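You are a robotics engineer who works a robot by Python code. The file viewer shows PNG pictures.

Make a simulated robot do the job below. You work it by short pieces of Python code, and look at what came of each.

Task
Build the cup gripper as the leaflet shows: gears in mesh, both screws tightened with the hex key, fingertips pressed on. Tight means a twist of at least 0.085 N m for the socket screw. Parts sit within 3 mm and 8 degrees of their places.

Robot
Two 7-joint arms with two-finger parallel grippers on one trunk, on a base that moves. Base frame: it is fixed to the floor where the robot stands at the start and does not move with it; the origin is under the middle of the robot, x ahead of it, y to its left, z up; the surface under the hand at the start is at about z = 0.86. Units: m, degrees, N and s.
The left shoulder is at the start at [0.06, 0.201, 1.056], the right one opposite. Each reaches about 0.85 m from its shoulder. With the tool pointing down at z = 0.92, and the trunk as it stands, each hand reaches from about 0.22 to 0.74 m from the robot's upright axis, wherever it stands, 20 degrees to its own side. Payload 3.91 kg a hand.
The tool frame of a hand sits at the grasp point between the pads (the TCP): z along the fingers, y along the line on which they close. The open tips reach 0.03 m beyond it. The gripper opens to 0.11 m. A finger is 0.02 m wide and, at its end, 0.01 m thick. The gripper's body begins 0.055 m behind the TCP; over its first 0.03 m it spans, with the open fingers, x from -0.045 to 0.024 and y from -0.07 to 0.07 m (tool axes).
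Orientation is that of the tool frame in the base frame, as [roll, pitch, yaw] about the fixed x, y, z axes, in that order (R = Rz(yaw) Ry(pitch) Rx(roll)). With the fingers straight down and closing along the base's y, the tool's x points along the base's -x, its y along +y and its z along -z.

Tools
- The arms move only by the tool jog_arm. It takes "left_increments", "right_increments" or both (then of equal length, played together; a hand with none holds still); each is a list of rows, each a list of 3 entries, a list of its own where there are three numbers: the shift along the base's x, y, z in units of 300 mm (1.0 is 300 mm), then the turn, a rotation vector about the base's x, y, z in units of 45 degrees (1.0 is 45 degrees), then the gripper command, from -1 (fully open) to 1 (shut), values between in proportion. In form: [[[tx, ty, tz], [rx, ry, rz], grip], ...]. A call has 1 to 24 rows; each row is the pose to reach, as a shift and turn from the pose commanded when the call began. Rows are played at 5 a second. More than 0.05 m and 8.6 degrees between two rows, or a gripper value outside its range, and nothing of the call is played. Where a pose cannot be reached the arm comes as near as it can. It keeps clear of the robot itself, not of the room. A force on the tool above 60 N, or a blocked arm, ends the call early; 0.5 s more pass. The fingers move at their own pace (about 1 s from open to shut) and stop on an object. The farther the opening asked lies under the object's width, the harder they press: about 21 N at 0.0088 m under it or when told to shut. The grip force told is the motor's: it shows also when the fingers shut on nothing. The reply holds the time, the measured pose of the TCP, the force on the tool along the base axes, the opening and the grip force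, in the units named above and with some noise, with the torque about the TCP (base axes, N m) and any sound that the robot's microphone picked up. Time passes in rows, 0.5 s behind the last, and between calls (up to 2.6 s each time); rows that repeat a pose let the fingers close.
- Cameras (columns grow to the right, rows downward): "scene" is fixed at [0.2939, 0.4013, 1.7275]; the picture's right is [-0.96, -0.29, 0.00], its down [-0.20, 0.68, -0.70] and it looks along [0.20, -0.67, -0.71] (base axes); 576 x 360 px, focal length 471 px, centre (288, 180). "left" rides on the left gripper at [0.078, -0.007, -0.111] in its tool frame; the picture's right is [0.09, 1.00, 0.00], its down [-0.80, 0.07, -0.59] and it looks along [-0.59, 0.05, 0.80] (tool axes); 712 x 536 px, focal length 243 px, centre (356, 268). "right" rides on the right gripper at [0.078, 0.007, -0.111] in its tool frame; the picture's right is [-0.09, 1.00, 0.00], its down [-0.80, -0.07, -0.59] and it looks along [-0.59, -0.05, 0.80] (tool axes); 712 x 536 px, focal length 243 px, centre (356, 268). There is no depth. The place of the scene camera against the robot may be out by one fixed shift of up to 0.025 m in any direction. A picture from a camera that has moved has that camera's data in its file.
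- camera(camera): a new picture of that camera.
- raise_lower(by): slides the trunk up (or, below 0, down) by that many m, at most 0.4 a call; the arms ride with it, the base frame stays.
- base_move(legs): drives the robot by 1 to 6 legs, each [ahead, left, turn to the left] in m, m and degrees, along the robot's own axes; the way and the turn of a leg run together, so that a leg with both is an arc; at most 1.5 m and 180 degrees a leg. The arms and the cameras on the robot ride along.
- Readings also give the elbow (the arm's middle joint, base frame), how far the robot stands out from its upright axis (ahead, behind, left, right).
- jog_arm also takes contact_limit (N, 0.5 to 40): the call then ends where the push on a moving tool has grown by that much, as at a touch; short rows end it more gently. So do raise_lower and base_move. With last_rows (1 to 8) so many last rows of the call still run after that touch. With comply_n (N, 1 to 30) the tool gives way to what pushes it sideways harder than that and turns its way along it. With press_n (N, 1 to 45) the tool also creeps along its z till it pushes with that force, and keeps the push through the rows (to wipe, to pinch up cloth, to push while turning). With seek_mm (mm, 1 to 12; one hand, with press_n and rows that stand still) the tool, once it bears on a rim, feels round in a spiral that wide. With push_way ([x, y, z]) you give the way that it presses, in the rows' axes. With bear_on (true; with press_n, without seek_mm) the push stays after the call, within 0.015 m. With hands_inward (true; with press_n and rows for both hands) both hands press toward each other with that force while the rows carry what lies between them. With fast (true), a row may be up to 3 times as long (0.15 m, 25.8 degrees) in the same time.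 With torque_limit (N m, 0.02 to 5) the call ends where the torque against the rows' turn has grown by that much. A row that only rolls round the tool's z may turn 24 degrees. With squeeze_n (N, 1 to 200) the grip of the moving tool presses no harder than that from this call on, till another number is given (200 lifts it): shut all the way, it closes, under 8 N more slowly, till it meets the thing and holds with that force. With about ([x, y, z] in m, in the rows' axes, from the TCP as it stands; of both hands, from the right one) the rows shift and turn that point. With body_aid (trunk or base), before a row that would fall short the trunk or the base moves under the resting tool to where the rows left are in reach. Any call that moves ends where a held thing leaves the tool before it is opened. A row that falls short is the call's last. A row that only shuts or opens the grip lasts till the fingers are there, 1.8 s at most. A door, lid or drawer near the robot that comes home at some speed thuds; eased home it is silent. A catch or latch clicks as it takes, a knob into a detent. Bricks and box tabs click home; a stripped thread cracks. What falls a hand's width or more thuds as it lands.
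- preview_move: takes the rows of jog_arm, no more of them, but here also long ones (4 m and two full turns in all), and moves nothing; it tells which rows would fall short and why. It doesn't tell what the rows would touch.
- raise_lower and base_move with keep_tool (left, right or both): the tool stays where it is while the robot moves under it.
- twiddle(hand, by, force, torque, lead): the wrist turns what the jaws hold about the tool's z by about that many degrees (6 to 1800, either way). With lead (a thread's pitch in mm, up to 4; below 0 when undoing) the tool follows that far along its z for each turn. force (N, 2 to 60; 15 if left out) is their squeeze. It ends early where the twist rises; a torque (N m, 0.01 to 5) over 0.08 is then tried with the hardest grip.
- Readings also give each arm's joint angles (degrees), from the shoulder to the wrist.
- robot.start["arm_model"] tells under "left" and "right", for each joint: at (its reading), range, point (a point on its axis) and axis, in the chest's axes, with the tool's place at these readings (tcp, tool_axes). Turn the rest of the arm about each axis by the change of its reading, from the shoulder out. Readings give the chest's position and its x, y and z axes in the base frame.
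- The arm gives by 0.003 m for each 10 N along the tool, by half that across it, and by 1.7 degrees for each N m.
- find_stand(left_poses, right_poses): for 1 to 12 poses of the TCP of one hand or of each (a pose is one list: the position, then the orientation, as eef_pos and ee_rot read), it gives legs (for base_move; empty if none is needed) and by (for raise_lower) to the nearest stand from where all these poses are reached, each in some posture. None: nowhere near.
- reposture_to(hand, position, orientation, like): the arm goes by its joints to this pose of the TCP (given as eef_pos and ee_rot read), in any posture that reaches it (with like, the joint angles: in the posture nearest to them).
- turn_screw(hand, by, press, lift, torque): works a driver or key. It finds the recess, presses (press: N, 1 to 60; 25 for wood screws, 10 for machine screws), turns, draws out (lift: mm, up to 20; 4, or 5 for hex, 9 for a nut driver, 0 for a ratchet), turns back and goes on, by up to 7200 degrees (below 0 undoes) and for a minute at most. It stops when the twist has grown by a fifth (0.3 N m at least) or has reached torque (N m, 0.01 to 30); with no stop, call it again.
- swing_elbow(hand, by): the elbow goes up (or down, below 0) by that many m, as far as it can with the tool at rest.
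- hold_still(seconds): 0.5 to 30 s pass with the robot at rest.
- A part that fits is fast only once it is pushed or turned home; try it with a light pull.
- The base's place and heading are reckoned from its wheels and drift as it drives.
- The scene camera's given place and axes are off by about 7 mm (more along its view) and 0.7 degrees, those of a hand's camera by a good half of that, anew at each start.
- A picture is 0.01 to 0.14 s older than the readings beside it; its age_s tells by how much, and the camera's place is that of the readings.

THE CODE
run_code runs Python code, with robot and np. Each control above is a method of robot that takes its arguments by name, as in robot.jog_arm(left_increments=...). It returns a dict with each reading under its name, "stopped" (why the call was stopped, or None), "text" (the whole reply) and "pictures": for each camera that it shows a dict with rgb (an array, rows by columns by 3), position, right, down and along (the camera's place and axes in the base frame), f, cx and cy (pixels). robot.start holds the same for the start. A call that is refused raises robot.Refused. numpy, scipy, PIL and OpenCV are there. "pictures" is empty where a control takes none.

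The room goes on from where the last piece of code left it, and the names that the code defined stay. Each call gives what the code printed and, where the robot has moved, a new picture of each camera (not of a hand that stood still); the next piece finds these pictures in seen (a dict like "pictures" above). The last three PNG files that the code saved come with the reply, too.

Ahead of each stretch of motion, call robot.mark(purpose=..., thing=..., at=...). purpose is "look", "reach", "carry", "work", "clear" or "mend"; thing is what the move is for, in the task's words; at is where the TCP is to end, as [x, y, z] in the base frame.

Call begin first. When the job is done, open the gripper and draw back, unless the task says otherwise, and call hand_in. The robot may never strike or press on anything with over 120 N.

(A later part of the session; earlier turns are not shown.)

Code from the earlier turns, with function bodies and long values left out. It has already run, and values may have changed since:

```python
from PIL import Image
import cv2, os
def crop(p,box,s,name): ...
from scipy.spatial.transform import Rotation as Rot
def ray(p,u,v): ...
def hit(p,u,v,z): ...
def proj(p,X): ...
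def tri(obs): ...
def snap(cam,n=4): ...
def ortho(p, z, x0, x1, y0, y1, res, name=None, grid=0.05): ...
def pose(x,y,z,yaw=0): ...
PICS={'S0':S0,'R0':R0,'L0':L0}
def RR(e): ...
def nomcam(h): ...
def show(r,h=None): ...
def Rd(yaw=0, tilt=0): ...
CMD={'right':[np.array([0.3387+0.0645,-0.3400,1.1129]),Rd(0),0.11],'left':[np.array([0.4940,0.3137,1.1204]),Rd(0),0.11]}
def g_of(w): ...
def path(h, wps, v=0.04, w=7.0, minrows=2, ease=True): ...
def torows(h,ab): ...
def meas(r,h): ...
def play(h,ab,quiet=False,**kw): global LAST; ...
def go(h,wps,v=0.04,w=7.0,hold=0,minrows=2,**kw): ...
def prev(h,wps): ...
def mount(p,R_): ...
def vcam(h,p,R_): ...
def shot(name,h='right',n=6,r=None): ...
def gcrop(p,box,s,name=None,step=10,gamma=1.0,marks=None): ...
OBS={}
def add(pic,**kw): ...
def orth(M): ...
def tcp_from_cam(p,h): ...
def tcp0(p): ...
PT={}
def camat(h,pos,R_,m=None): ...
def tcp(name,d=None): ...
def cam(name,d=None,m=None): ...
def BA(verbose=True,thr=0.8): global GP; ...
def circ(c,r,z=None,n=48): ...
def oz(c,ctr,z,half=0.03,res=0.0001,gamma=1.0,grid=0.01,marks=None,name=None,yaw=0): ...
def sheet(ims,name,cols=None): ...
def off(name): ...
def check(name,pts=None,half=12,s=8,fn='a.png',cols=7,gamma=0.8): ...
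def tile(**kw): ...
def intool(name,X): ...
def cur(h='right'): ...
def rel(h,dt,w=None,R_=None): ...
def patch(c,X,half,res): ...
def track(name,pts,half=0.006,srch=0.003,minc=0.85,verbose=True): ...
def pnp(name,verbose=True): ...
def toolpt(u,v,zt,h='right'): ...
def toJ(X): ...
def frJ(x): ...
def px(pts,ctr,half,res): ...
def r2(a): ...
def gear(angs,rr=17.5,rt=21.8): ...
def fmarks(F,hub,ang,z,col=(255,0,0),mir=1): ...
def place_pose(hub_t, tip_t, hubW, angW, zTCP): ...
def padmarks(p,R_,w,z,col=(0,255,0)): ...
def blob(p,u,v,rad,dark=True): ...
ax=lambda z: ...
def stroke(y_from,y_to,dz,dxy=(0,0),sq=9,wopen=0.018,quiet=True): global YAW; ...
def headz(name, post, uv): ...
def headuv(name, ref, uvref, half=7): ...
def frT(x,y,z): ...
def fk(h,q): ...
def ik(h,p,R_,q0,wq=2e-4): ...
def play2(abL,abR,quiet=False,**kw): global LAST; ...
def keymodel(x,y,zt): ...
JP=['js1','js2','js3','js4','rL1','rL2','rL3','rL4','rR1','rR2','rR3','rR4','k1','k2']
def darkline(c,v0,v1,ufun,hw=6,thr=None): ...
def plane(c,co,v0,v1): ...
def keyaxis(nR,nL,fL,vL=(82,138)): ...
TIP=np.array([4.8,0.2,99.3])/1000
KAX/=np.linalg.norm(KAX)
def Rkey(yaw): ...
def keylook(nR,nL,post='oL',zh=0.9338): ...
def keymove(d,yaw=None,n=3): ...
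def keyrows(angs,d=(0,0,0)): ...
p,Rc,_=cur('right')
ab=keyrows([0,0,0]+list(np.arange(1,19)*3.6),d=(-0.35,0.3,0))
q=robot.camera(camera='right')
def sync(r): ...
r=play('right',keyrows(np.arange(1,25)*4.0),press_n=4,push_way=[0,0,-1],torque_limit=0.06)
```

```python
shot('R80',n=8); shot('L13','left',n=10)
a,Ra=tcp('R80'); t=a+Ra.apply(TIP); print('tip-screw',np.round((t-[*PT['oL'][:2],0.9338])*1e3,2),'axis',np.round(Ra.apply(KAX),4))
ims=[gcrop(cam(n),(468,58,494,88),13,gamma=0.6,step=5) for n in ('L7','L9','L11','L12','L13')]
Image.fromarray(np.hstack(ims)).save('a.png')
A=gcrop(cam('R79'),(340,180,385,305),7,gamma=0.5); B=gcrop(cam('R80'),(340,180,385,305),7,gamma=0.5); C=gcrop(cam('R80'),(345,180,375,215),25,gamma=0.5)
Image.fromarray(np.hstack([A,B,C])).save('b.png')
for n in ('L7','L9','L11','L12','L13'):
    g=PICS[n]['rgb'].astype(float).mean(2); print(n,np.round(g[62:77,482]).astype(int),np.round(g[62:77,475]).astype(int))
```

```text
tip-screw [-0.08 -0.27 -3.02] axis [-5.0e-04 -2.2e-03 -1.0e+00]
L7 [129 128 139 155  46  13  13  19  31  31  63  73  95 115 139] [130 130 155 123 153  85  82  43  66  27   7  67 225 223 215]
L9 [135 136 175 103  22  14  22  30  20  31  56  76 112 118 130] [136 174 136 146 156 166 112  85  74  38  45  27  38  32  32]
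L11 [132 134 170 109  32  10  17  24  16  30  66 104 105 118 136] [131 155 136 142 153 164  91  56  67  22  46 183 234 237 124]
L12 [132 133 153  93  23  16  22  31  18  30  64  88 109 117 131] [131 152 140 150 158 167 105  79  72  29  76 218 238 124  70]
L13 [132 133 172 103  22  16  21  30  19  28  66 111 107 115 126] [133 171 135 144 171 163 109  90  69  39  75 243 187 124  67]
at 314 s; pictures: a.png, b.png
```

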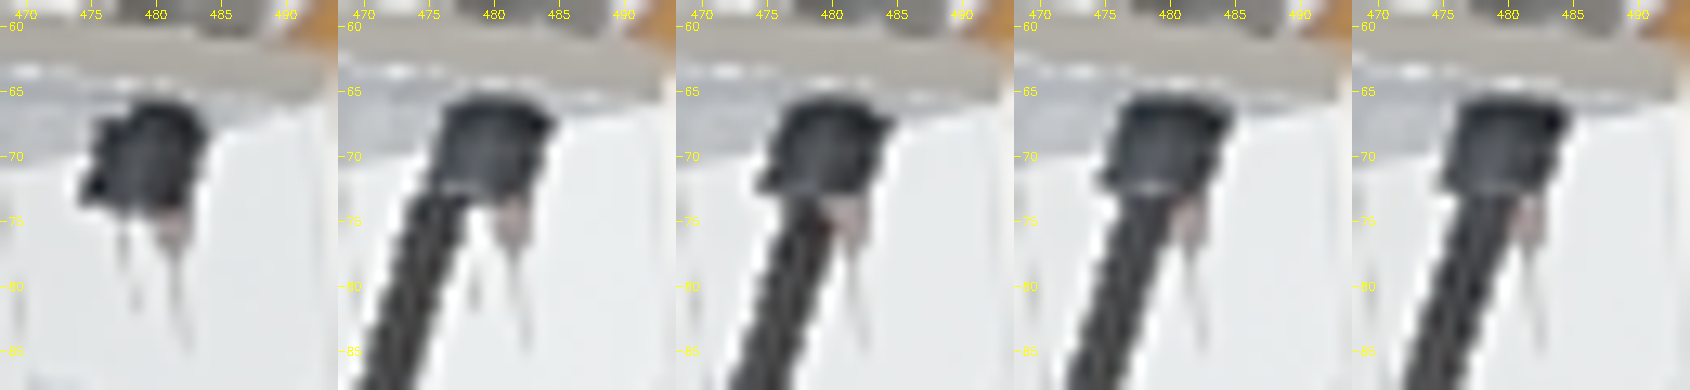

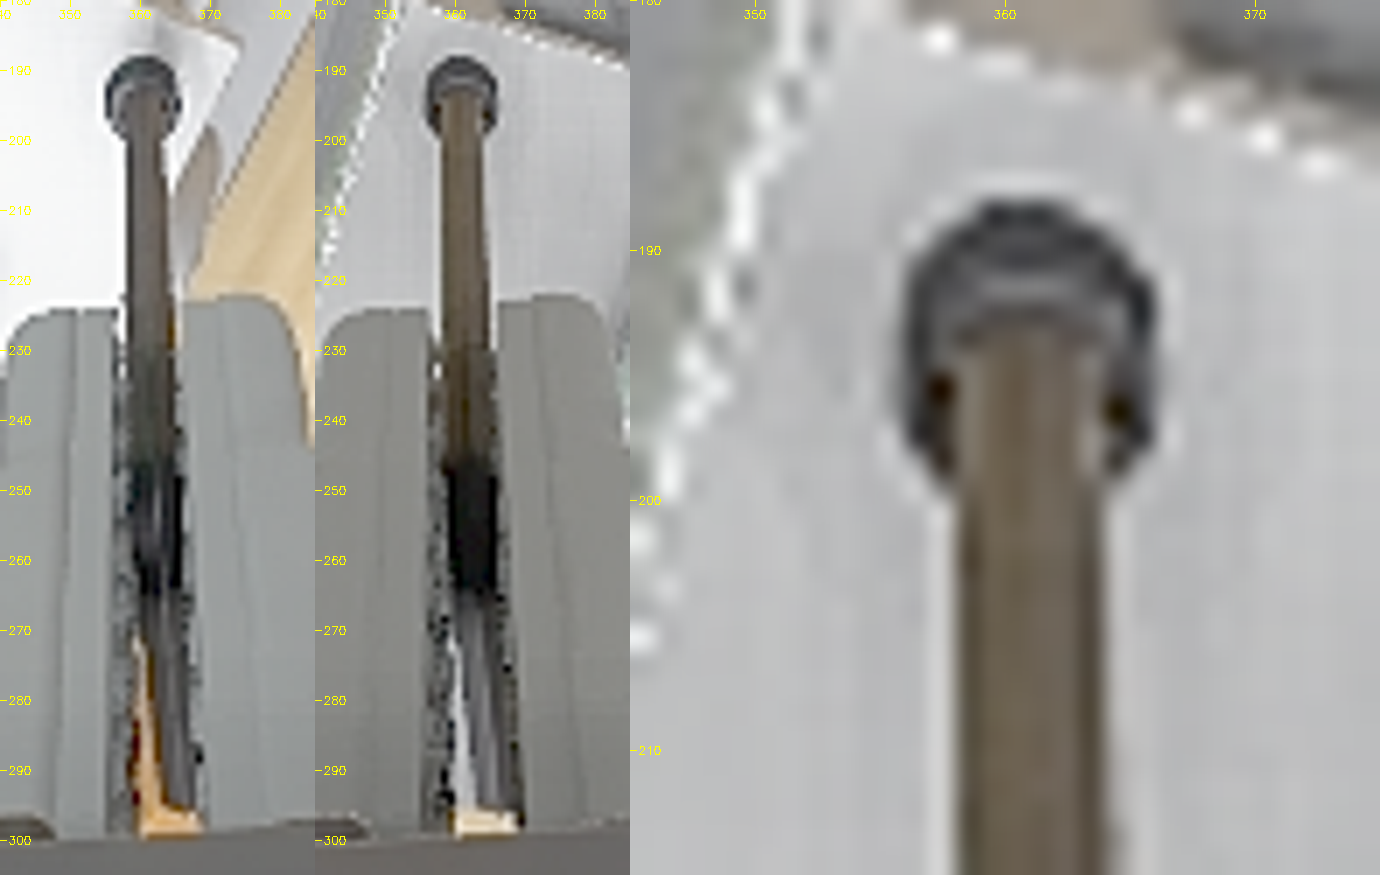

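```python
r=play('right',keyrows(np.arange(1,21)*3.0),press_n=4,push_way=[0,0,-1],torque_limit=0.06)
print([l for l in r['text'].split('\n') if not l.startswith('left')])
shot('R81',n=8); shot('L14','left',n=10)
a,Ra=tcp('R81'); t=a+Ra.apply(TIP); print('tip-screw',np.round((t-[*PT['oL'][:2],0.9338])*1e3,2),'axis',np.round(Ra.apply(KAX),4))
ims=[gcrop(cam(n),(340,180,385,305),7,gamma=0.5) for n in ('R78','R79','R80','R81')]
Image.fromarray(np.hstack(ims)).save('b.png')
```

```text
right t 318.8 pos [ 0.5281 -0.5032  1.0297] rot [179.9   2.8 -47.3] F [0.0, -0.2, 2.7] M [0.01, 0.08, 0.0] w 0.005 gf 20.9 q [-6.6, 42.5, -70.9, 67.4, 27.7, 80.8, 173.7]
  >> ["right joints allow a turn about the tool's z of: [10.0, -360.0]"]
   meas-cmd mm [ 1.1 -1.2  0.7] deg [0.38 0.52 0.18] rows 20
['t: 318.8', 'right_eef_pos: [0.5281, -0.5032, 1.0297]', 'right_ee_rot: [179.9, 2.8, -47.3]', 'right_wrist_force: [0.0, -0.2, 2.7]', 'right_moment: [0.01, 0.08, 0.0]', 'right_grip_width: 0.005', 'right_gripper_force: 20.9', 'right_joint angles: [-6.6, 42.5, -70.9, 67.4, 27.7, 80.8, 173.7]', 'right_elbow: [0.3518, -0.2633, 1.2979]', "right joints allow a turn about the tool's z of: [10.0, -360.0]", 'trunk travel left (down, up): [-0.5, 0.09]', 'robot x, y, heading: [0.0622, 0.0031, -0.1]', 'stands out: [0.539, 0.287, 0.33, 0.595]', 'chest position: [0.066, -0.0006, 1.0542]', 'chest axes: [[1.0, 0.0, -0.0023], [0.0, 1.0, 0.0007], [0.0023, -0.0007, 1.0]]']
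tip-screw [-0.08  0.87 -3.73] axis [-5.8e-03  2.0e-04 -1.0e+00]
at 320 s; pictures: scene, right, b.png
```

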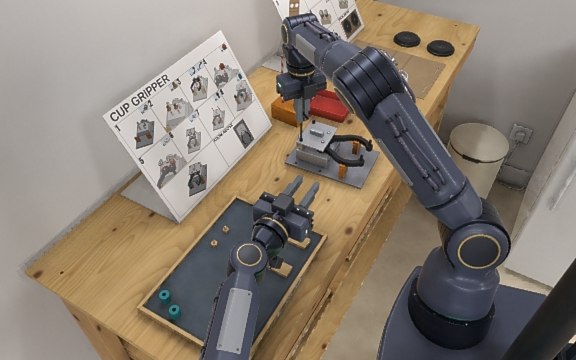

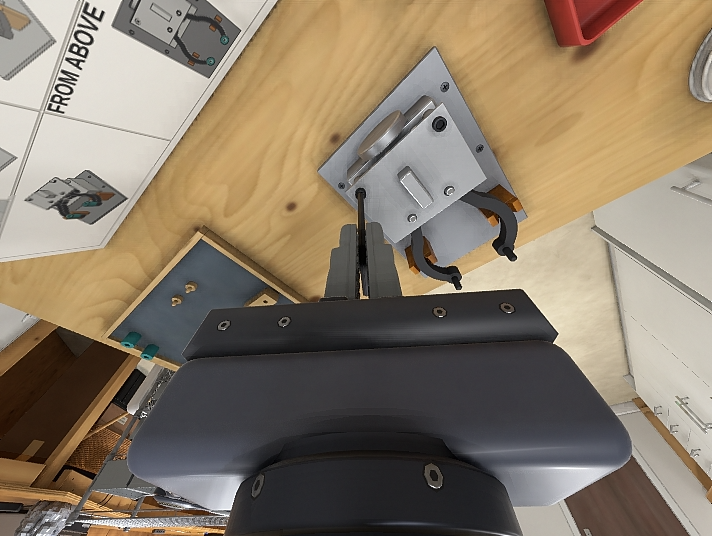

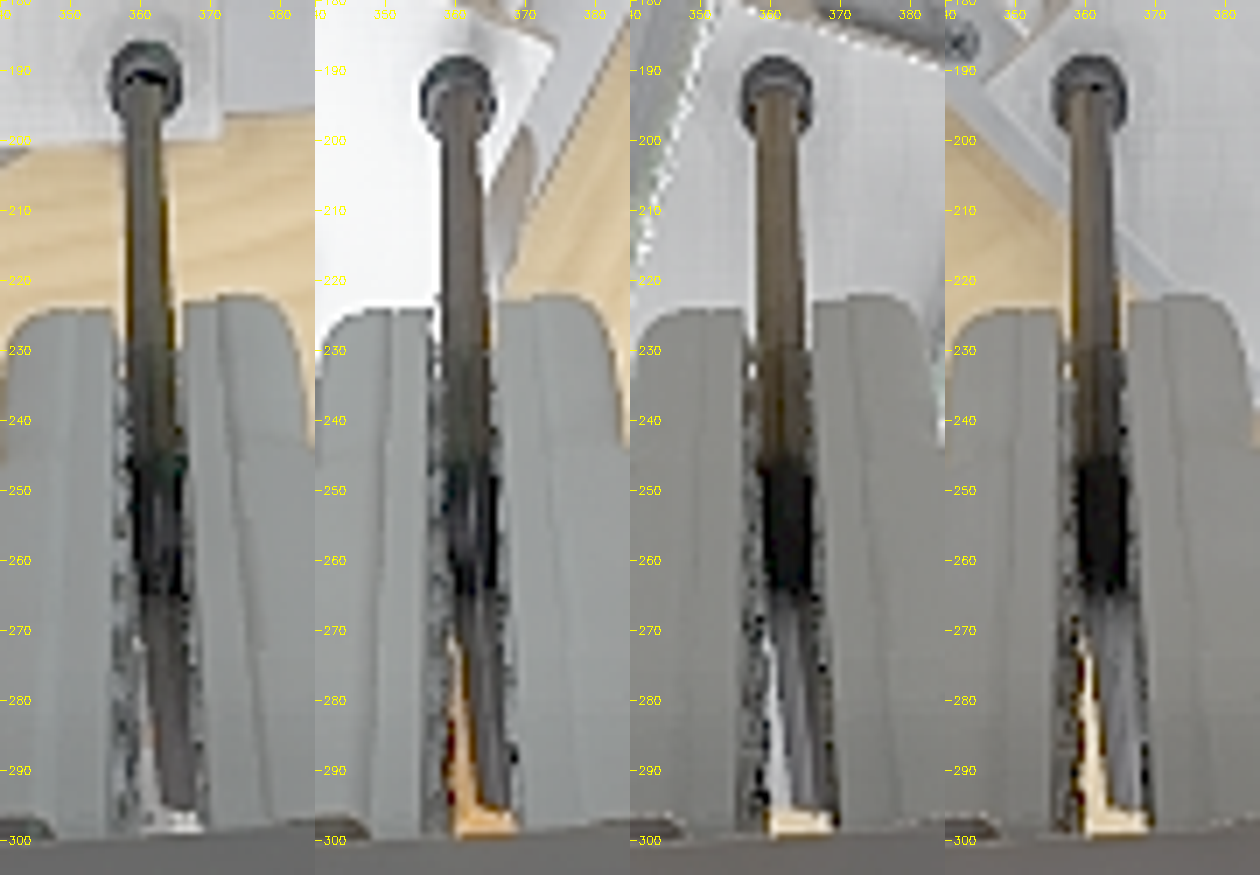

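```python
def reg(n,ref='L7',box=(405,15,470,70)):
    A=PICS[ref]['rgb'].astype(np.float32).mean(2); B=PICS[n]['rgb'].astype(np.float32).mean(2)
    m=np.zeros(A.shape,np.uint8); m[box[1]:box[3],box[0]:box[2]]=1; m[15:63,470:520]=1
    W=np.eye(2,3,dtype=np.float32)
    cc,W=cv2.findTransformECC(A[:120,380:540],B[:120,380:540],W,cv2.MOTION_TRANSLATION,(3,100,1e-6),m[:120,380:540],3)
    return W[:,2]
ims=[]
for n in ('L5','L7','L8','L9','L10','L11','L12','L13','L14'):
    t=reg(n); B=PICS[n]['rgb'].astype(np.float32)
    s=14; M=np.array([[1/s,0,470+t[0]],[0,1/s,60+t[1]]],np.float32)
    im=cv2.warpAffine(B,M,(20*s,20*s),flags=cv2.INTER_CUBIC|cv2.WARP_INVERSE_MAP); im=(255*(np.clip(im,0,255)/255)**0.6).astype(np.uint8).copy()
    for v in (66,73): cv2.line(im,(0,int((v-60-.5)*s)),(20*s,int((v-60-.5)*s)),(255,0,0),1)
    cv2.putText(im,n,(5,270),0,0.7,(255,0,0),2); ims.append(im); print(n,t)
ims.append(np.zeros_like(ims[0]))
Image.fromarray(np.vstack([np.hstack(ims[:5]),np.hstack(ims[5:])])).save('a.png')
```

```text
L5 [ 0.448245  -1.2434949]
L7 [-9.9481232e-09  1.5318453e-09]
L8 [ 0.03890825 -0.04807055]
L9 [ 0.3554617  -0.36518505]
L10 [ 0.29383075 -0.40951753]
L11 [ 0.21267155 -0.2850219 ]
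L12 [ 0.29582626 -0.44854492]
L13 [ 0.3399618  -0.38465247]
L14 [ 0.26515904 -0.3761743 ]
at 320 s; pictures: a.png
```

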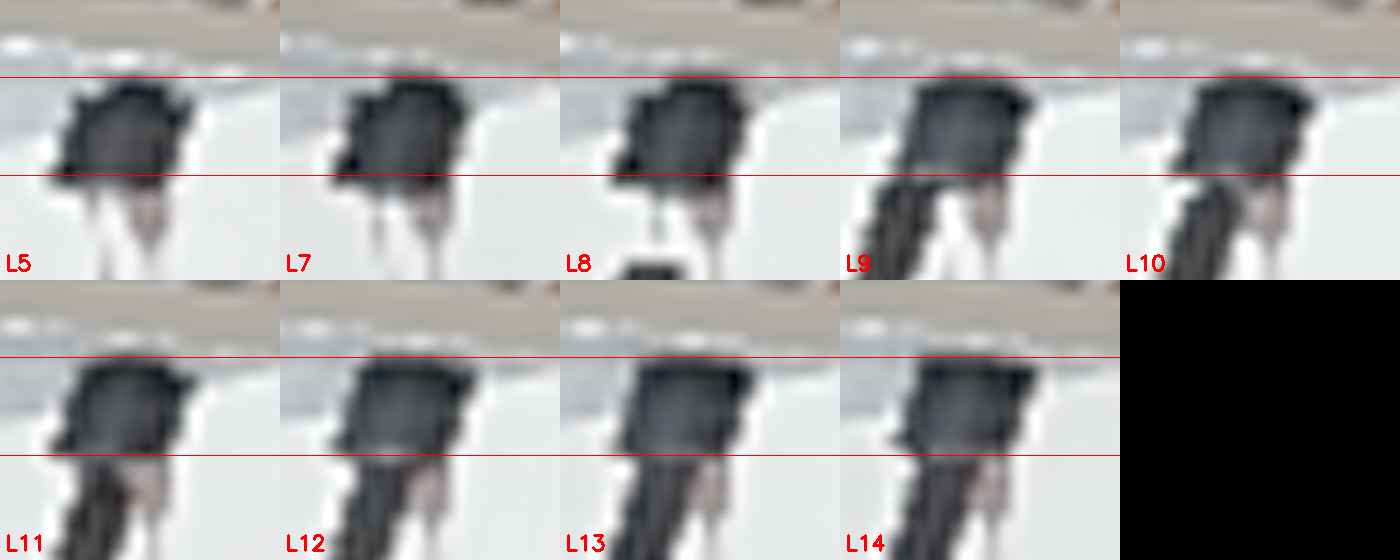

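```python
def swingback(total,lift=7.0,d=(0,0),step=20):
    ab=keyrows([0],(0,0,lift*0.45))+keyrows([0],(0,0,lift))+keyrows([0],(0,0,lift))
    n=int(np.ceil(total/step))+2; wt=np.ones(n); wt[0]=0.35; wt[1]=0.75; wt[-2]=0.6; wt[-1]=0.2
    an=np.cumsum(wt)/wt.sum()*total
    for a_ in an: ab+=keyrows([-a_],(d[0]*a_/total,d[1]*a_/total,lift))
    return ab+[ab[-1]]*2
ab=swingback(244); print(len(ab))
r=play('right',ab,fast=True)
keylook('R82','L15')
f=keyaxis('R82','L15',lambda v:478.4-(v-73.5)*0.29,(82,135))
```

```text
20
right t 323.9 pos [ 0.529  -0.5029  1.0327] rot [ 179.9    2.1 -163.7] F [0.0, 0.5, 0.3] M [0.01, 0.0, -0.01] w 0.005 gf 21.1 q [15.3, 26.0, -21.8, 70.7, -5.7, 72.1, -49.6]
  >> ["right joints allow a turn about the tool's z of: [260.0, -130.0]"]
   meas-cmd mm [ 0.3 -0.2 -3.3] deg [ 0.1   0.1  -0.22] rows 20
R82 tracked ['js1', 'js3', 'rL3', 'k1', 'k2']
R82 dp [-0.15 -0.38  0.3 ] [ 0.03 -0.02  0.08] rms 0.25 {} | tcp [ 0.5293 -0.5034  1.0338] off [ 0.66 -0.65 -2.15] [ 0.1   0.05 -0.13]
tip-screw [ 0.24 -0.02  0.63] axis [-0.0075  0.0025 -1.    ]
R [360.71 361.39] 16 6.2 L [478.06 459.29] 47 4.6
at 324 s; pictures: scene, right, a.png
```

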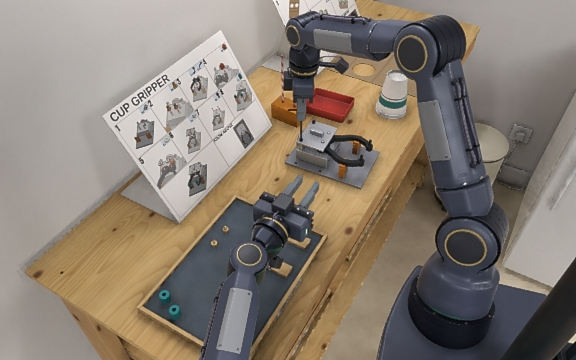

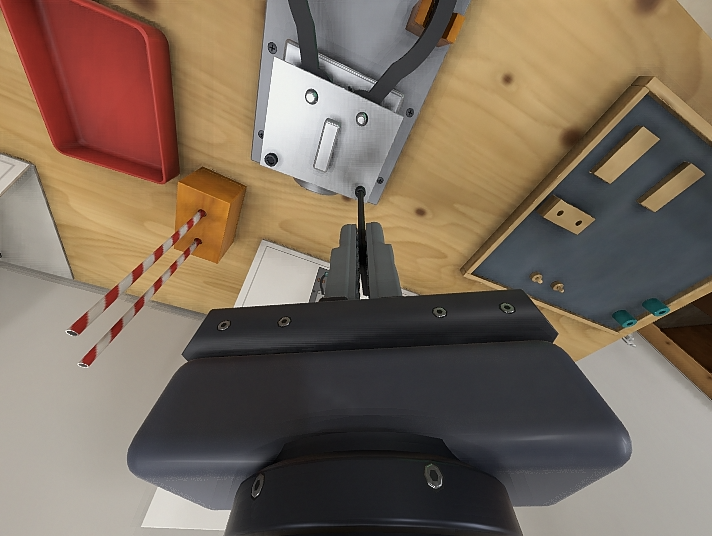

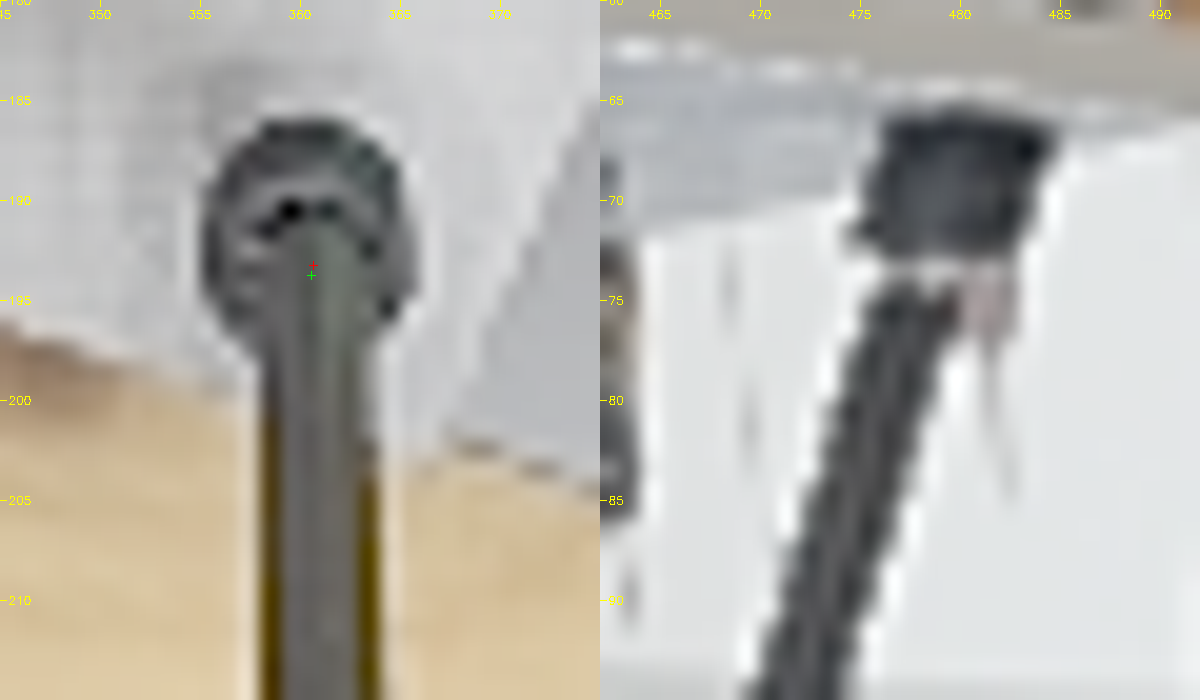

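```python
ab=keyrows([0,0,0,1.5,3.5,6]+list(6+np.arange(1,19)*4.0))
r=play('right',ab,press_n=4,push_way=[0,0,-1],torque_limit=0.06)
print([l for l in r['text'].split('\n') if not l.startswith('left')])
shot('R83',n=8); shot('L16','left',n=10)
a,Ra=tcp('R83'); t=a+Ra.apply(TIP); print('tip-screw',np.round((t-[*PT['oL'][:2],0.9338])*1e3,2),'axis',np.round(Ra.apply(KAX),4))
ims=[gcrop(cam(n),(340,180,385,305),7,gamma=0.5) for n in ('R81','R82','R83')]+[gcrop(cam('L16'),(468,58,494,93),25,gamma=0.6,step=5)]
Image.fromarray(np.hstack(ims)).save('b.png')
```

```text
right t 329.1 pos [ 0.5278 -0.5052  1.0279] rot [179.8   2.4 118.6] F [-0.1, -0.5, 3.8] M [-0.09, -0.05, 0.03] w 0.005 gf 21.8 q [5.0, 28.4, -37.4, 72.3, 0.1, 69.6, 24.4]
  >> ["right joints allow a turn about the tool's z of: [180.0, -210.0]"]
   meas-cmd mm [-0.2 -1.3 -8.1] deg [-0.1  -0.31  0.08] rows 24
['t: 329.1', 'right_eef_pos: [0.5278, -0.5052, 1.0279]', 'right_ee_rot: [179.8, 2.4, 118.6]', 'right_wrist_force: [-0.1, -0.5, 3.8]', 'right_moment: [-0.09, -0.05, 0.03]', 'right_grip_width: 0.005', 'right_gripper_force: 21.8', 'right_joint angles: [5.0, 28.4, -37.4, 72.3, 0.1, 69.6, 24.4]', 'right_elbow: [0.284, -0.3206, 1.3309]', "right joints allow a turn about the tool's z of: [180.0, -210.0]", 'trunk travel left (down, up): [-0.5, 0.09]', 'robot x, y, heading: [0.0622, 0.0031, -0.1]', 'stands out: [0.523, 0.287, 0.33, 0.552]', 'chest position: [0.0679, -0.0008, 1.0568]', 'chest axes: [[1.0, 0.0, -0.0022], [0.0, 1.0, 0.0009], [0.0022, -0.0009, 1.0]]']
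tip-screw [ 0.35 -1.1  -4.27] axis [ 0.0047  0.004  -1.    ]
at 329 s; pictures: scene, right, b.png
```

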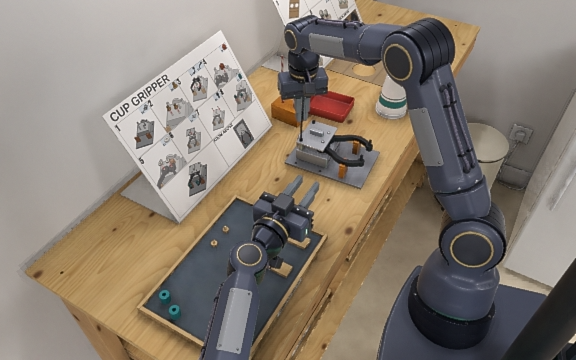

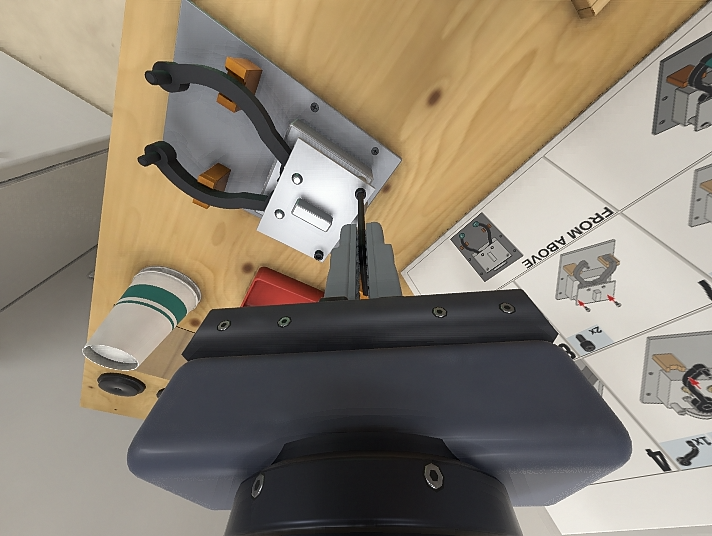

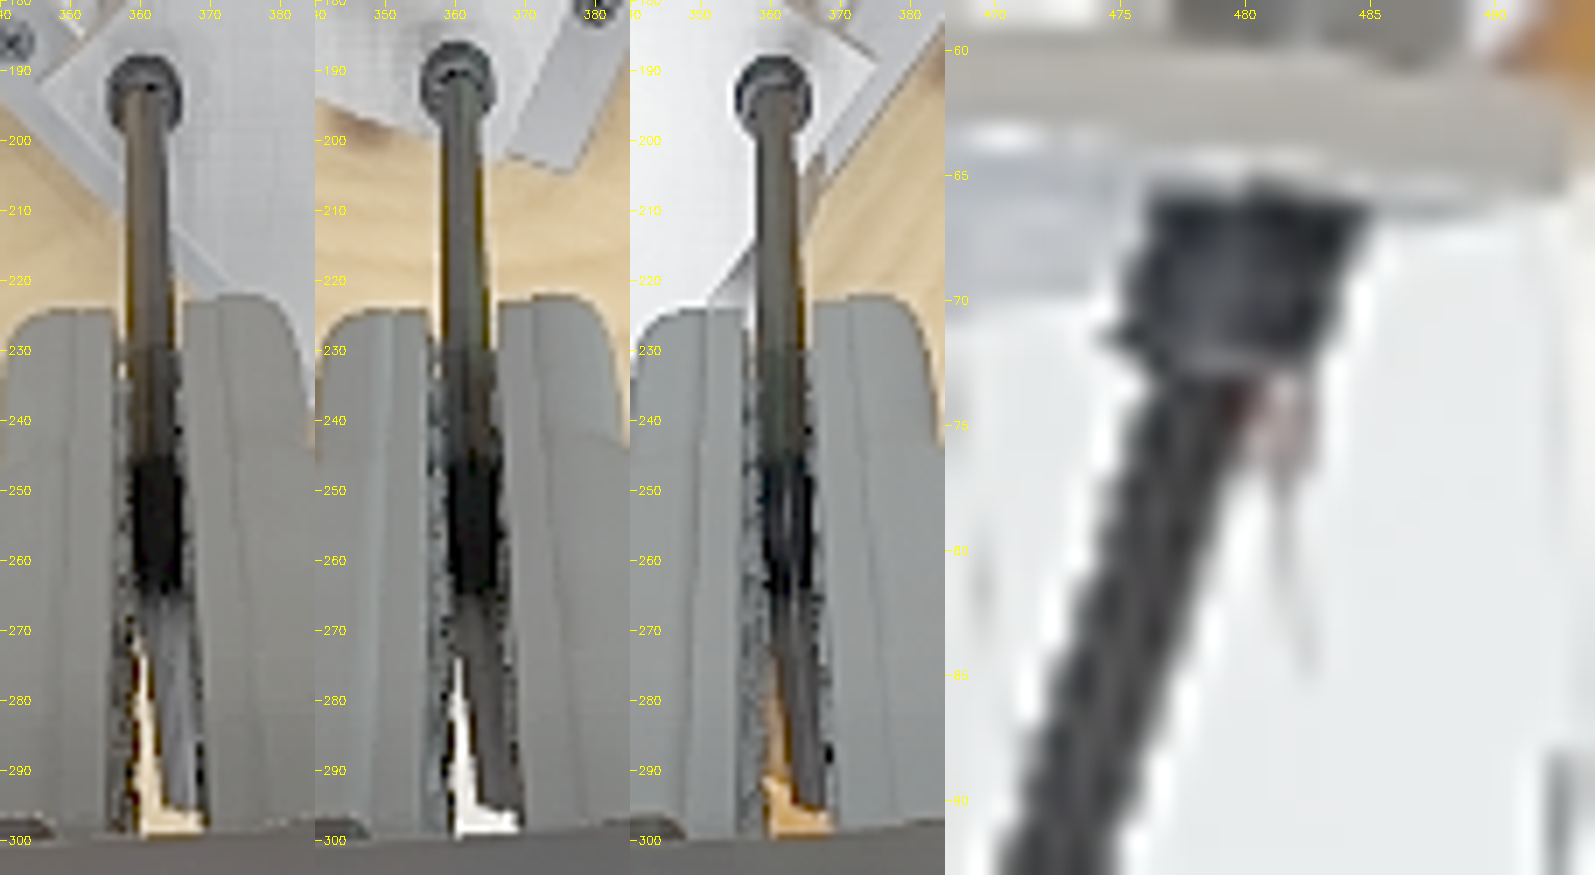

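```python
CMD['right'][0]=CMD['right'][0]+[0,0,-0.008]
r=play('right',keyrows(np.arange(1,25)*4.5,d=(0,0.3,0)),press_n=4,push_way=[0,0,-1],torque_limit=0.06)
print([l for l in r['text'].split('\n') if not l.startswith('left')])
```

```text
right t 331.9 pos [ 0.5279 -0.5037  1.0283] rot [179.9   2.6  88.2] F [0.6, -0.7, 0.8] M [0.03, -0.09, 0.03] w 0.005 gf 21.0 q [1.1, 30.2, -43.9, 72.0, 3.1, 70.4, 52.9]
STOPPED: stopped in row 8 (right hand): the torque grew by the amount asked; the commanded pose is now the measured one
  >> ["right joints allow a turn about the tool's z of: [150.0, -240.0]", 'stopped in row 8 (right hand): the torque grew by the amount asked; the commanded pose is now the measured one']
   meas-cmd mm [ 1.4 -1.1  0.3] deg [-0.45  0.2  77.68] rows 24
['t: 331.9', 'right_eef_pos: [0.5279, -0.5037, 1.0283]', 'right_ee_rot: [179.9, 2.6, 88.2]', 'right_wrist_force: [0.6, -0.7, 0.8]', 'right_moment: [0.03, -0.09, 0.03]', 'right_grip_width: 0.005', 'right_gripper_force: 21.0', 'right_joint angles: [1.1, 30.2, -43.9, 72.0, 3.1, 70.4, 52.9]', 'right_elbow: [0.2949, -0.3061, 1.3304]', "right joints allow a turn about the tool's z of: [150.0, -240.0]", 'trunk travel left (down, up): [-0.5, 0.09]', 'robot x, y, heading: [0.0622, 0.0031, -0.1]', 'stands out: [0.519, 0.287, 0.33, 0.551]', 'chest position: [0.0679, -0.0008, 1.0567]', 'chest axes: [[1.0, 0.0, -0.0023], [0.0, 1.0, 0.0009], [0.0023, -0.0009, 1.0]]', 'stopped in row 8 (right hand): the torque grew by the amount asked; the commanded pose is now the measured one']
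at 332 s; pictures: scene, right
```

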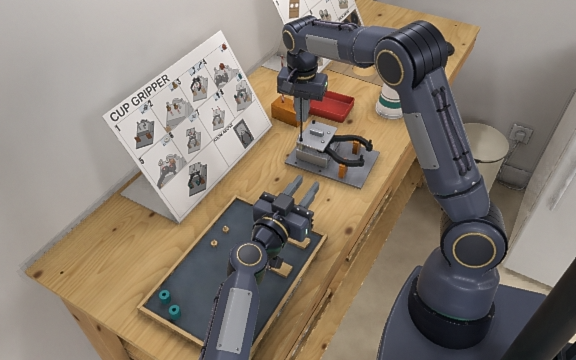

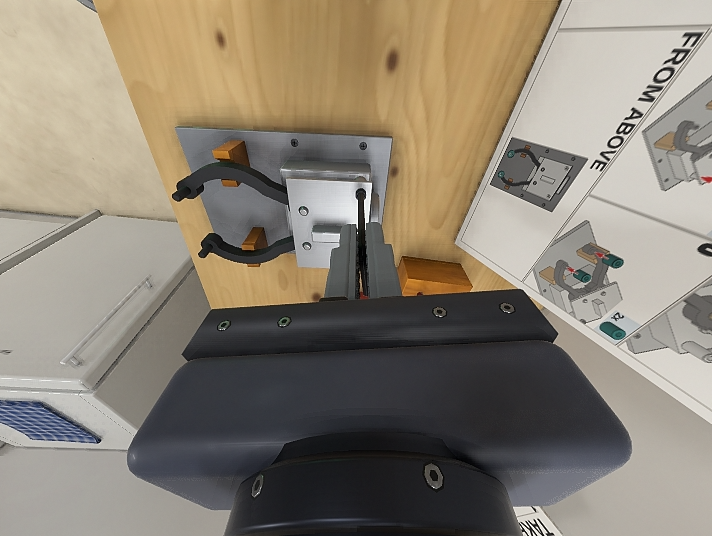

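```python
sync(r); shot('R84',n=6)
r=play('right',keyrows([0]+list(np.arange(1,21)*1.5)),press_n=4,push_way=[0,0,-1],torque_limit=0.11)
if r['stopped']: sync(r)
shot('R85',n=6)
ims=[gcrop(cam(n),(340,180,385,305),7,gamma=0.5) for n in ('R83','R84','R85')]
Image.fromarray(np.hstack(ims)).save('b.png')
```

```text
right t 339.2 pos [ 0.5279 -0.504   1.0282] rot [180.    2.6  65. ] F [0.4, 0.1, 1.0] M [0.0, -0.02, 0.04] w 0.005 gf 21.0 q [-1.0, 32.4, -48.8, 70.8, 6.4, 72.3, 74.0]
STOPPED: stopped in row 18 (right hand): the torque grew by the amount asked; the commanded pose is now the measured one
  >> ["right joints allow a turn about the tool's z of: [120.0, -270.0]", 'stopped in row 18 (right hand): the torque grew by the amount asked; the commanded pose is now the measured one']
   meas-cmd mm [ 0.1 -0.5 -0.1] deg [0.05 0.09 6.8 ] rows 21
at 339 s; pictures: scene, right, b.png
```

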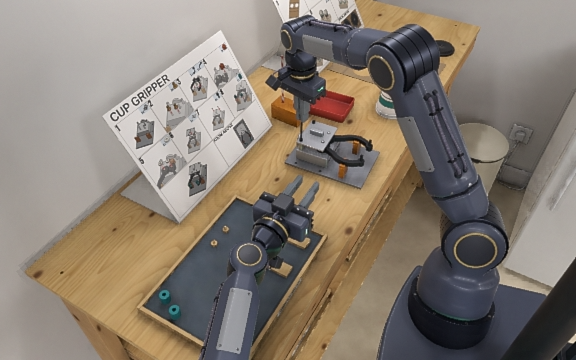

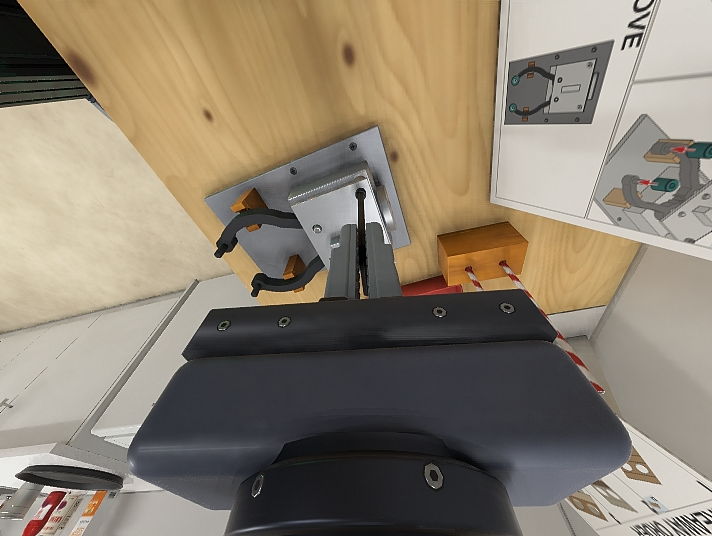

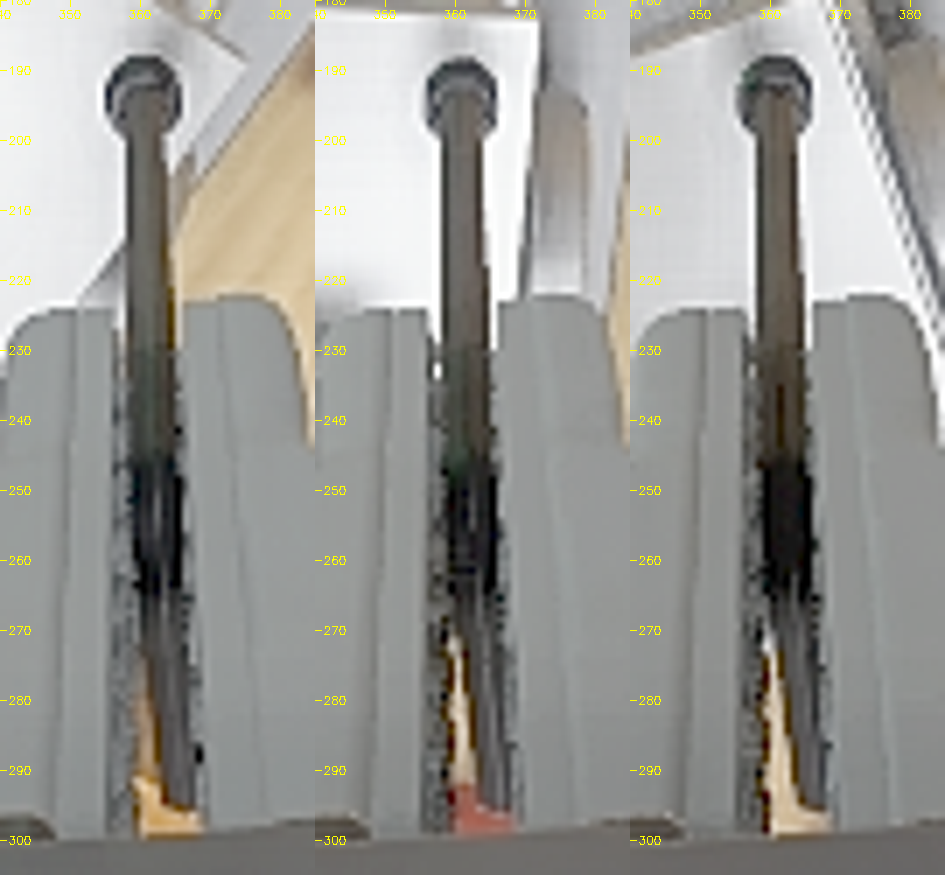

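```python
r=play('right',keyrows(list(np.arange(1,11)*1.5)),press_n=4,push_way=[0,0,-1],torque_limit=0.15)
if r['stopped']: sync(r)
shot('R86',n=6)
ims=[gcrop(cam(n),(340,180,385,305),7,gamma=0.5) for n in ('R83','R85','R86')]
Image.fromarray(np.hstack(ims)).save('b.png')
```

```text
right t 343.1 pos [ 0.5275 -0.5034  1.0282] rot [179.7   2.8  50.5] F [-0.1, -0.4, 2.2] M [-0.04, 0.11, 0.15] w 0.0051 gf 20.9 q [-2.5, 33.6, -52.0, 70.6, 8.5, 72.8, 87.3]
  >> ["right joints allow a turn about the tool's z of: [110.0, -280.0]"]
   meas-cmd mm [-0.4  0.5  0. ] deg [-0.35 -0.1   0.51] rows 10
at 343 s; pictures: scene, right, b.png
```

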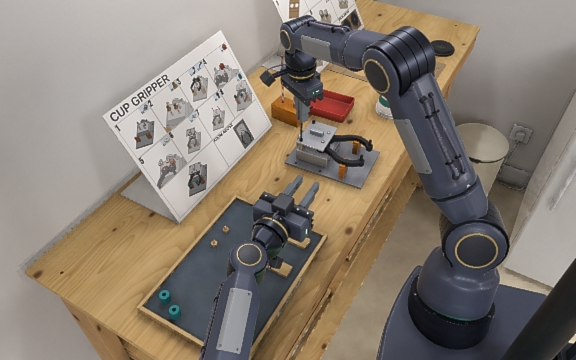

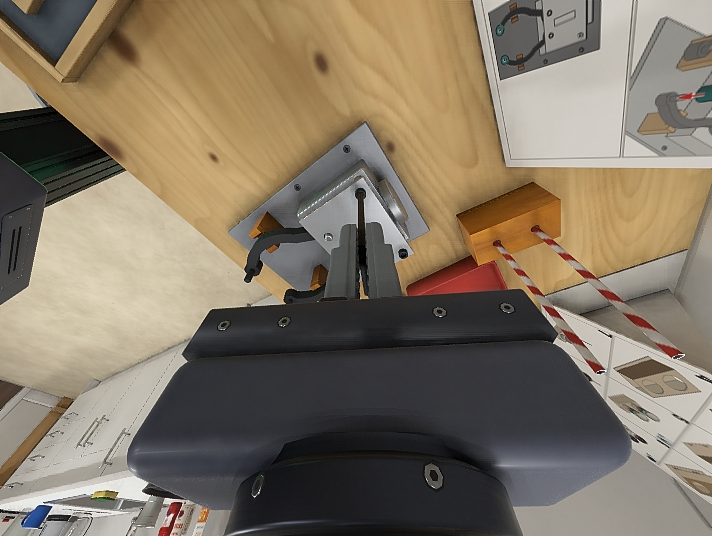

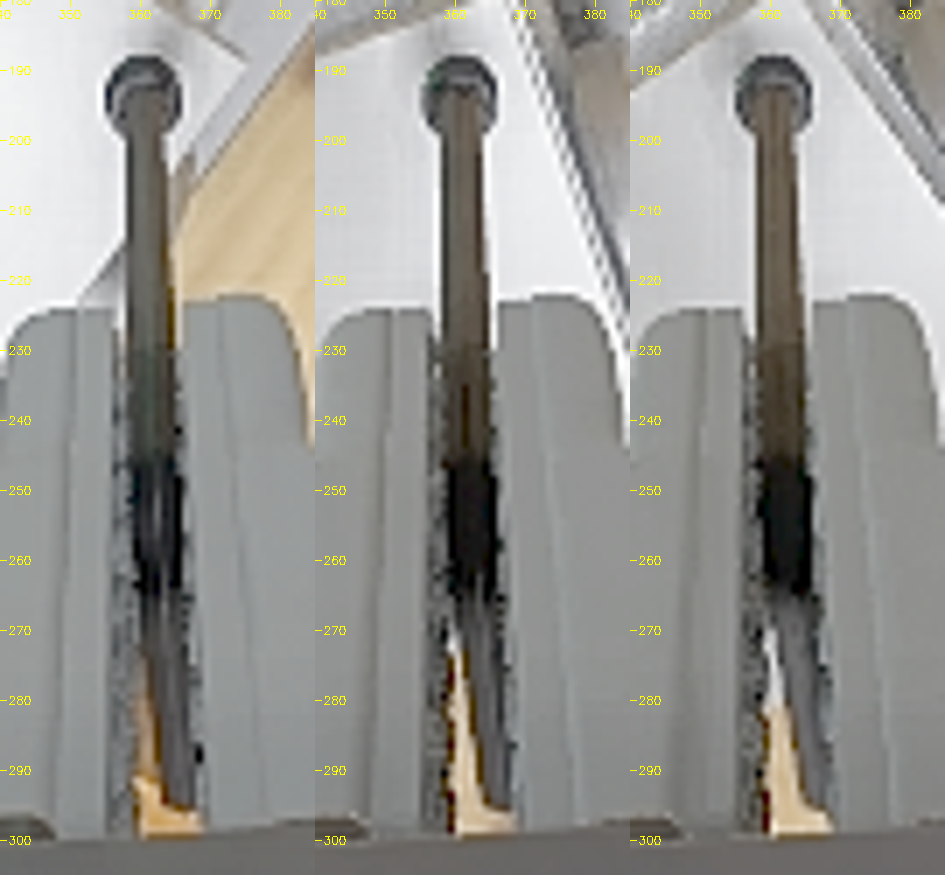

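```python
ims=[]
for n in [k for k in PICS if k.startswith('R') and k[1:].isdigit() and 59<=int(k[1:])<=68]:
    c=cam(n); X=np.array([*PT['oR'][:2],0.9355]); d=np.linalg.norm(X-c['position']); q=proj(c,X)
    if d<0.2 and 10<q[0]<700 and 10<q[1]<290:
        res=0.00005; k=np.arange(-160,160)*res
        G=np.stack([X[0]-k[:,None]+0*k[None,:],X[1]-k[None,:]+0*k[:,None],np.full((320,320),X[2])],-1)
        uv=proj(c,G).astype(np.float32)-0.5
        im=cv2.remap(c['rgb'],uv[...,0],uv[...,1],cv2.INTER_CUBIC); im=(255*(im/255.0)**0.7).astype(np.uint8).copy(); cv2.putText(im,n,(5,20),0,0.7,(255,0,0),2); ims.append(im)
print(len(ims))
while len(ims)%5: ims.append(np.zeros_like(ims[0]))
Image.fromarray(np.vstack([np.hstack(ims[i:i+5]) for i in range(0,len(ims),5)])).save('a.png')
```

```text
5
at 343 s; pictures: a.png
```

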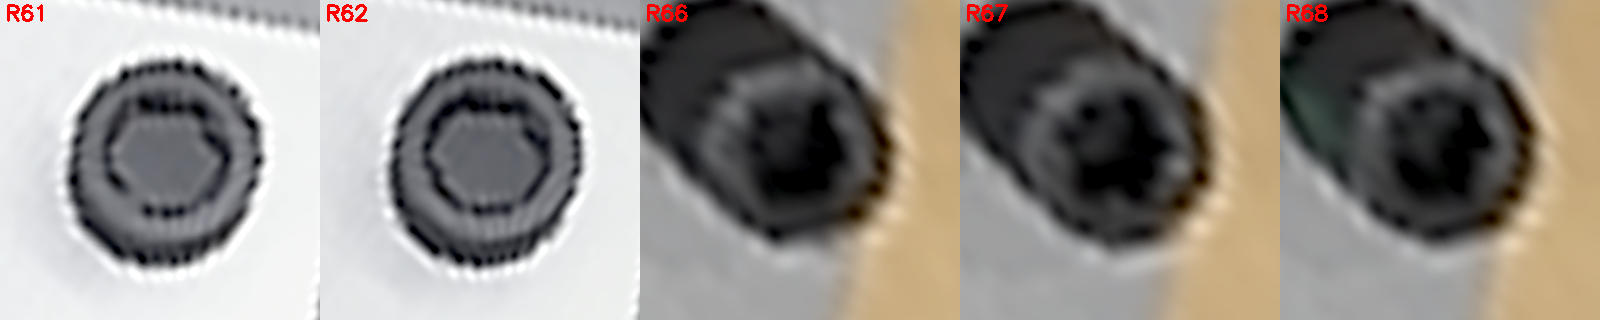

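```python
a,Ra=tcp('R86')
p,Rc,_=cur('right'); t0=p+Rc.apply(TIP)
yaw0=Rc.as_euler('xyz',degrees=True)[2]-180; print('yaw0',yaw0,'tip cmd',t0)
def kp(t,yaw): 
    Rn=Rkey(yaw); return (np.array(t)-Rn.apply(TIP),Rn,0.0)
tR=np.array([PT['oR'][0],PT['oR'][1]-0.0002,0.9355+0.005])
ab=keyrows([-2.5])+keyrows([-3],(0,0,4))+keyrows([-3],(0,0,9))+keyrows([-3],(0,0,14))
n=17; wt=np.ones(n); wt[0]=0.35; wt[1]=0.75; wt[-3]=0.8; wt[-2]=0.45; wt[-1]=0.15; s=np.cumsum(wt)/wt.sum()
y1=126.0
for i,si in enumerate(s):
    t=t0+(tR-t0)*si; t[2]=0.949 if i<n-3 else [0.947,0.944,0.942][i-(n-3)]
    ab.append(kp(t,yaw0+3+(y1-yaw0-3)*si))
ab+=[kp(tR,y1)]*3
print(len(ab), np.diff(s).max()*(y1-yaw0))
pv=robot.preview_move(right_increments=torows('right',ab)) ; print(pv['text'])
```

```text
yaw0 -130.0 tip cmd [ 0.52820404 -0.50382123  0.92878448]
24 17.65517241379311
right hand would fall short: row 16, 17, 18, 19 (row 16: joint 7 at its end (1 is at the shoulder); short by 0.001 m and 47.0 degrees; another posture of the arm reaches the last pose; with body_aid the robot looks for a place from which the rows are in reach)
at 343 s; pictures: scene
```

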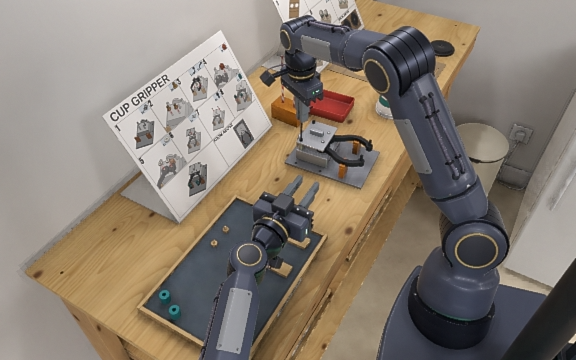

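```python
_torows0=torows
def torows(h,ab):
    rows=_torows0(h,ab); prevv=np.zeros(3)
    for row in rows:
        v=np.array(row[1])*45; n=np.linalg.norm(v)
        if n>1e-6:
            alt=v-v/n*360
            if np.linalg.norm(alt-prevv)<np.linalg.norm(v-prevv): v=alt
        row[1]=[float(x) for x in v/45]; prevv=v
    return rows
pv=robot.preview_move(right_increments=torows('right',ab)) ; print(pv['text'])
if 'every row' in pv['text']:
    robot.mark(purpose='carry',thing='hex key',at=[float(x) for x in ab[-1][0]])
    r=play('right',ab,fast=True)
    shot('R87',n=8); shot('L17','left',n=8); track('R87',JP)
    if sum(k[0]=='R87' for k in OBS)>=3: pnp('R87')
    a,Ra=tcp('R87'); t=a+Ra.apply(TIP); print('tip-screw',np.round((t-[*PT['oR'][:2],0.9355])*1e3,2),'axis',np.round(Ra.apply(KAX),4))
    cR=cam('R87')
    A=gcrop(cR,(345,180,375,215),20,gamma=0.5,step=5,marks=[(proj(cR,[*PT['oR'][:2],0.9355]),(255,0,0)),(proj(cR,t),(0,255,0))])
    B=gcrop(cam('L17'),(440,62,470,97),20,gamma=0.6,step=5)
    Image.fromarray(np.hstack([A,B])).save('a.png')
```

```text
every row is in reach
right t 348.0 pos [ 0.5136 -0.5834  1.038 ] rot [179.9   2.8 -54.1] F [0.2, 0.0, -0.7] M [0.0, -0.01, 0.0] w 0.005 gf 21.1 q [37.3, 32.7, -0.1, 52.6, -15.1, 85.0, -163.0]
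  >> ["right joints allow a turn about the tool's z of: [360.0, -10.0]"]
   meas-cmd mm [-0.  -1.5 -1.9] deg [ 0.07  0.38 -0.09] rows 24
R87 tracked ['js3', 'js4', 'k2']
R87 dp [-0.13  0.26  0.01] [0.03 0.01 0.02] rms 0.07 {} | tcp [ 0.5143 -0.5831  1.0386] off [ 0.65 -1.19 -1.32] [ 0.12  0.31 -0.12]
tip-screw [ 0.12 -1.19  3.68] axis [-0.0053  0.0021 -1.    ]
at 348 s; pictures: scene, right, a.png
```

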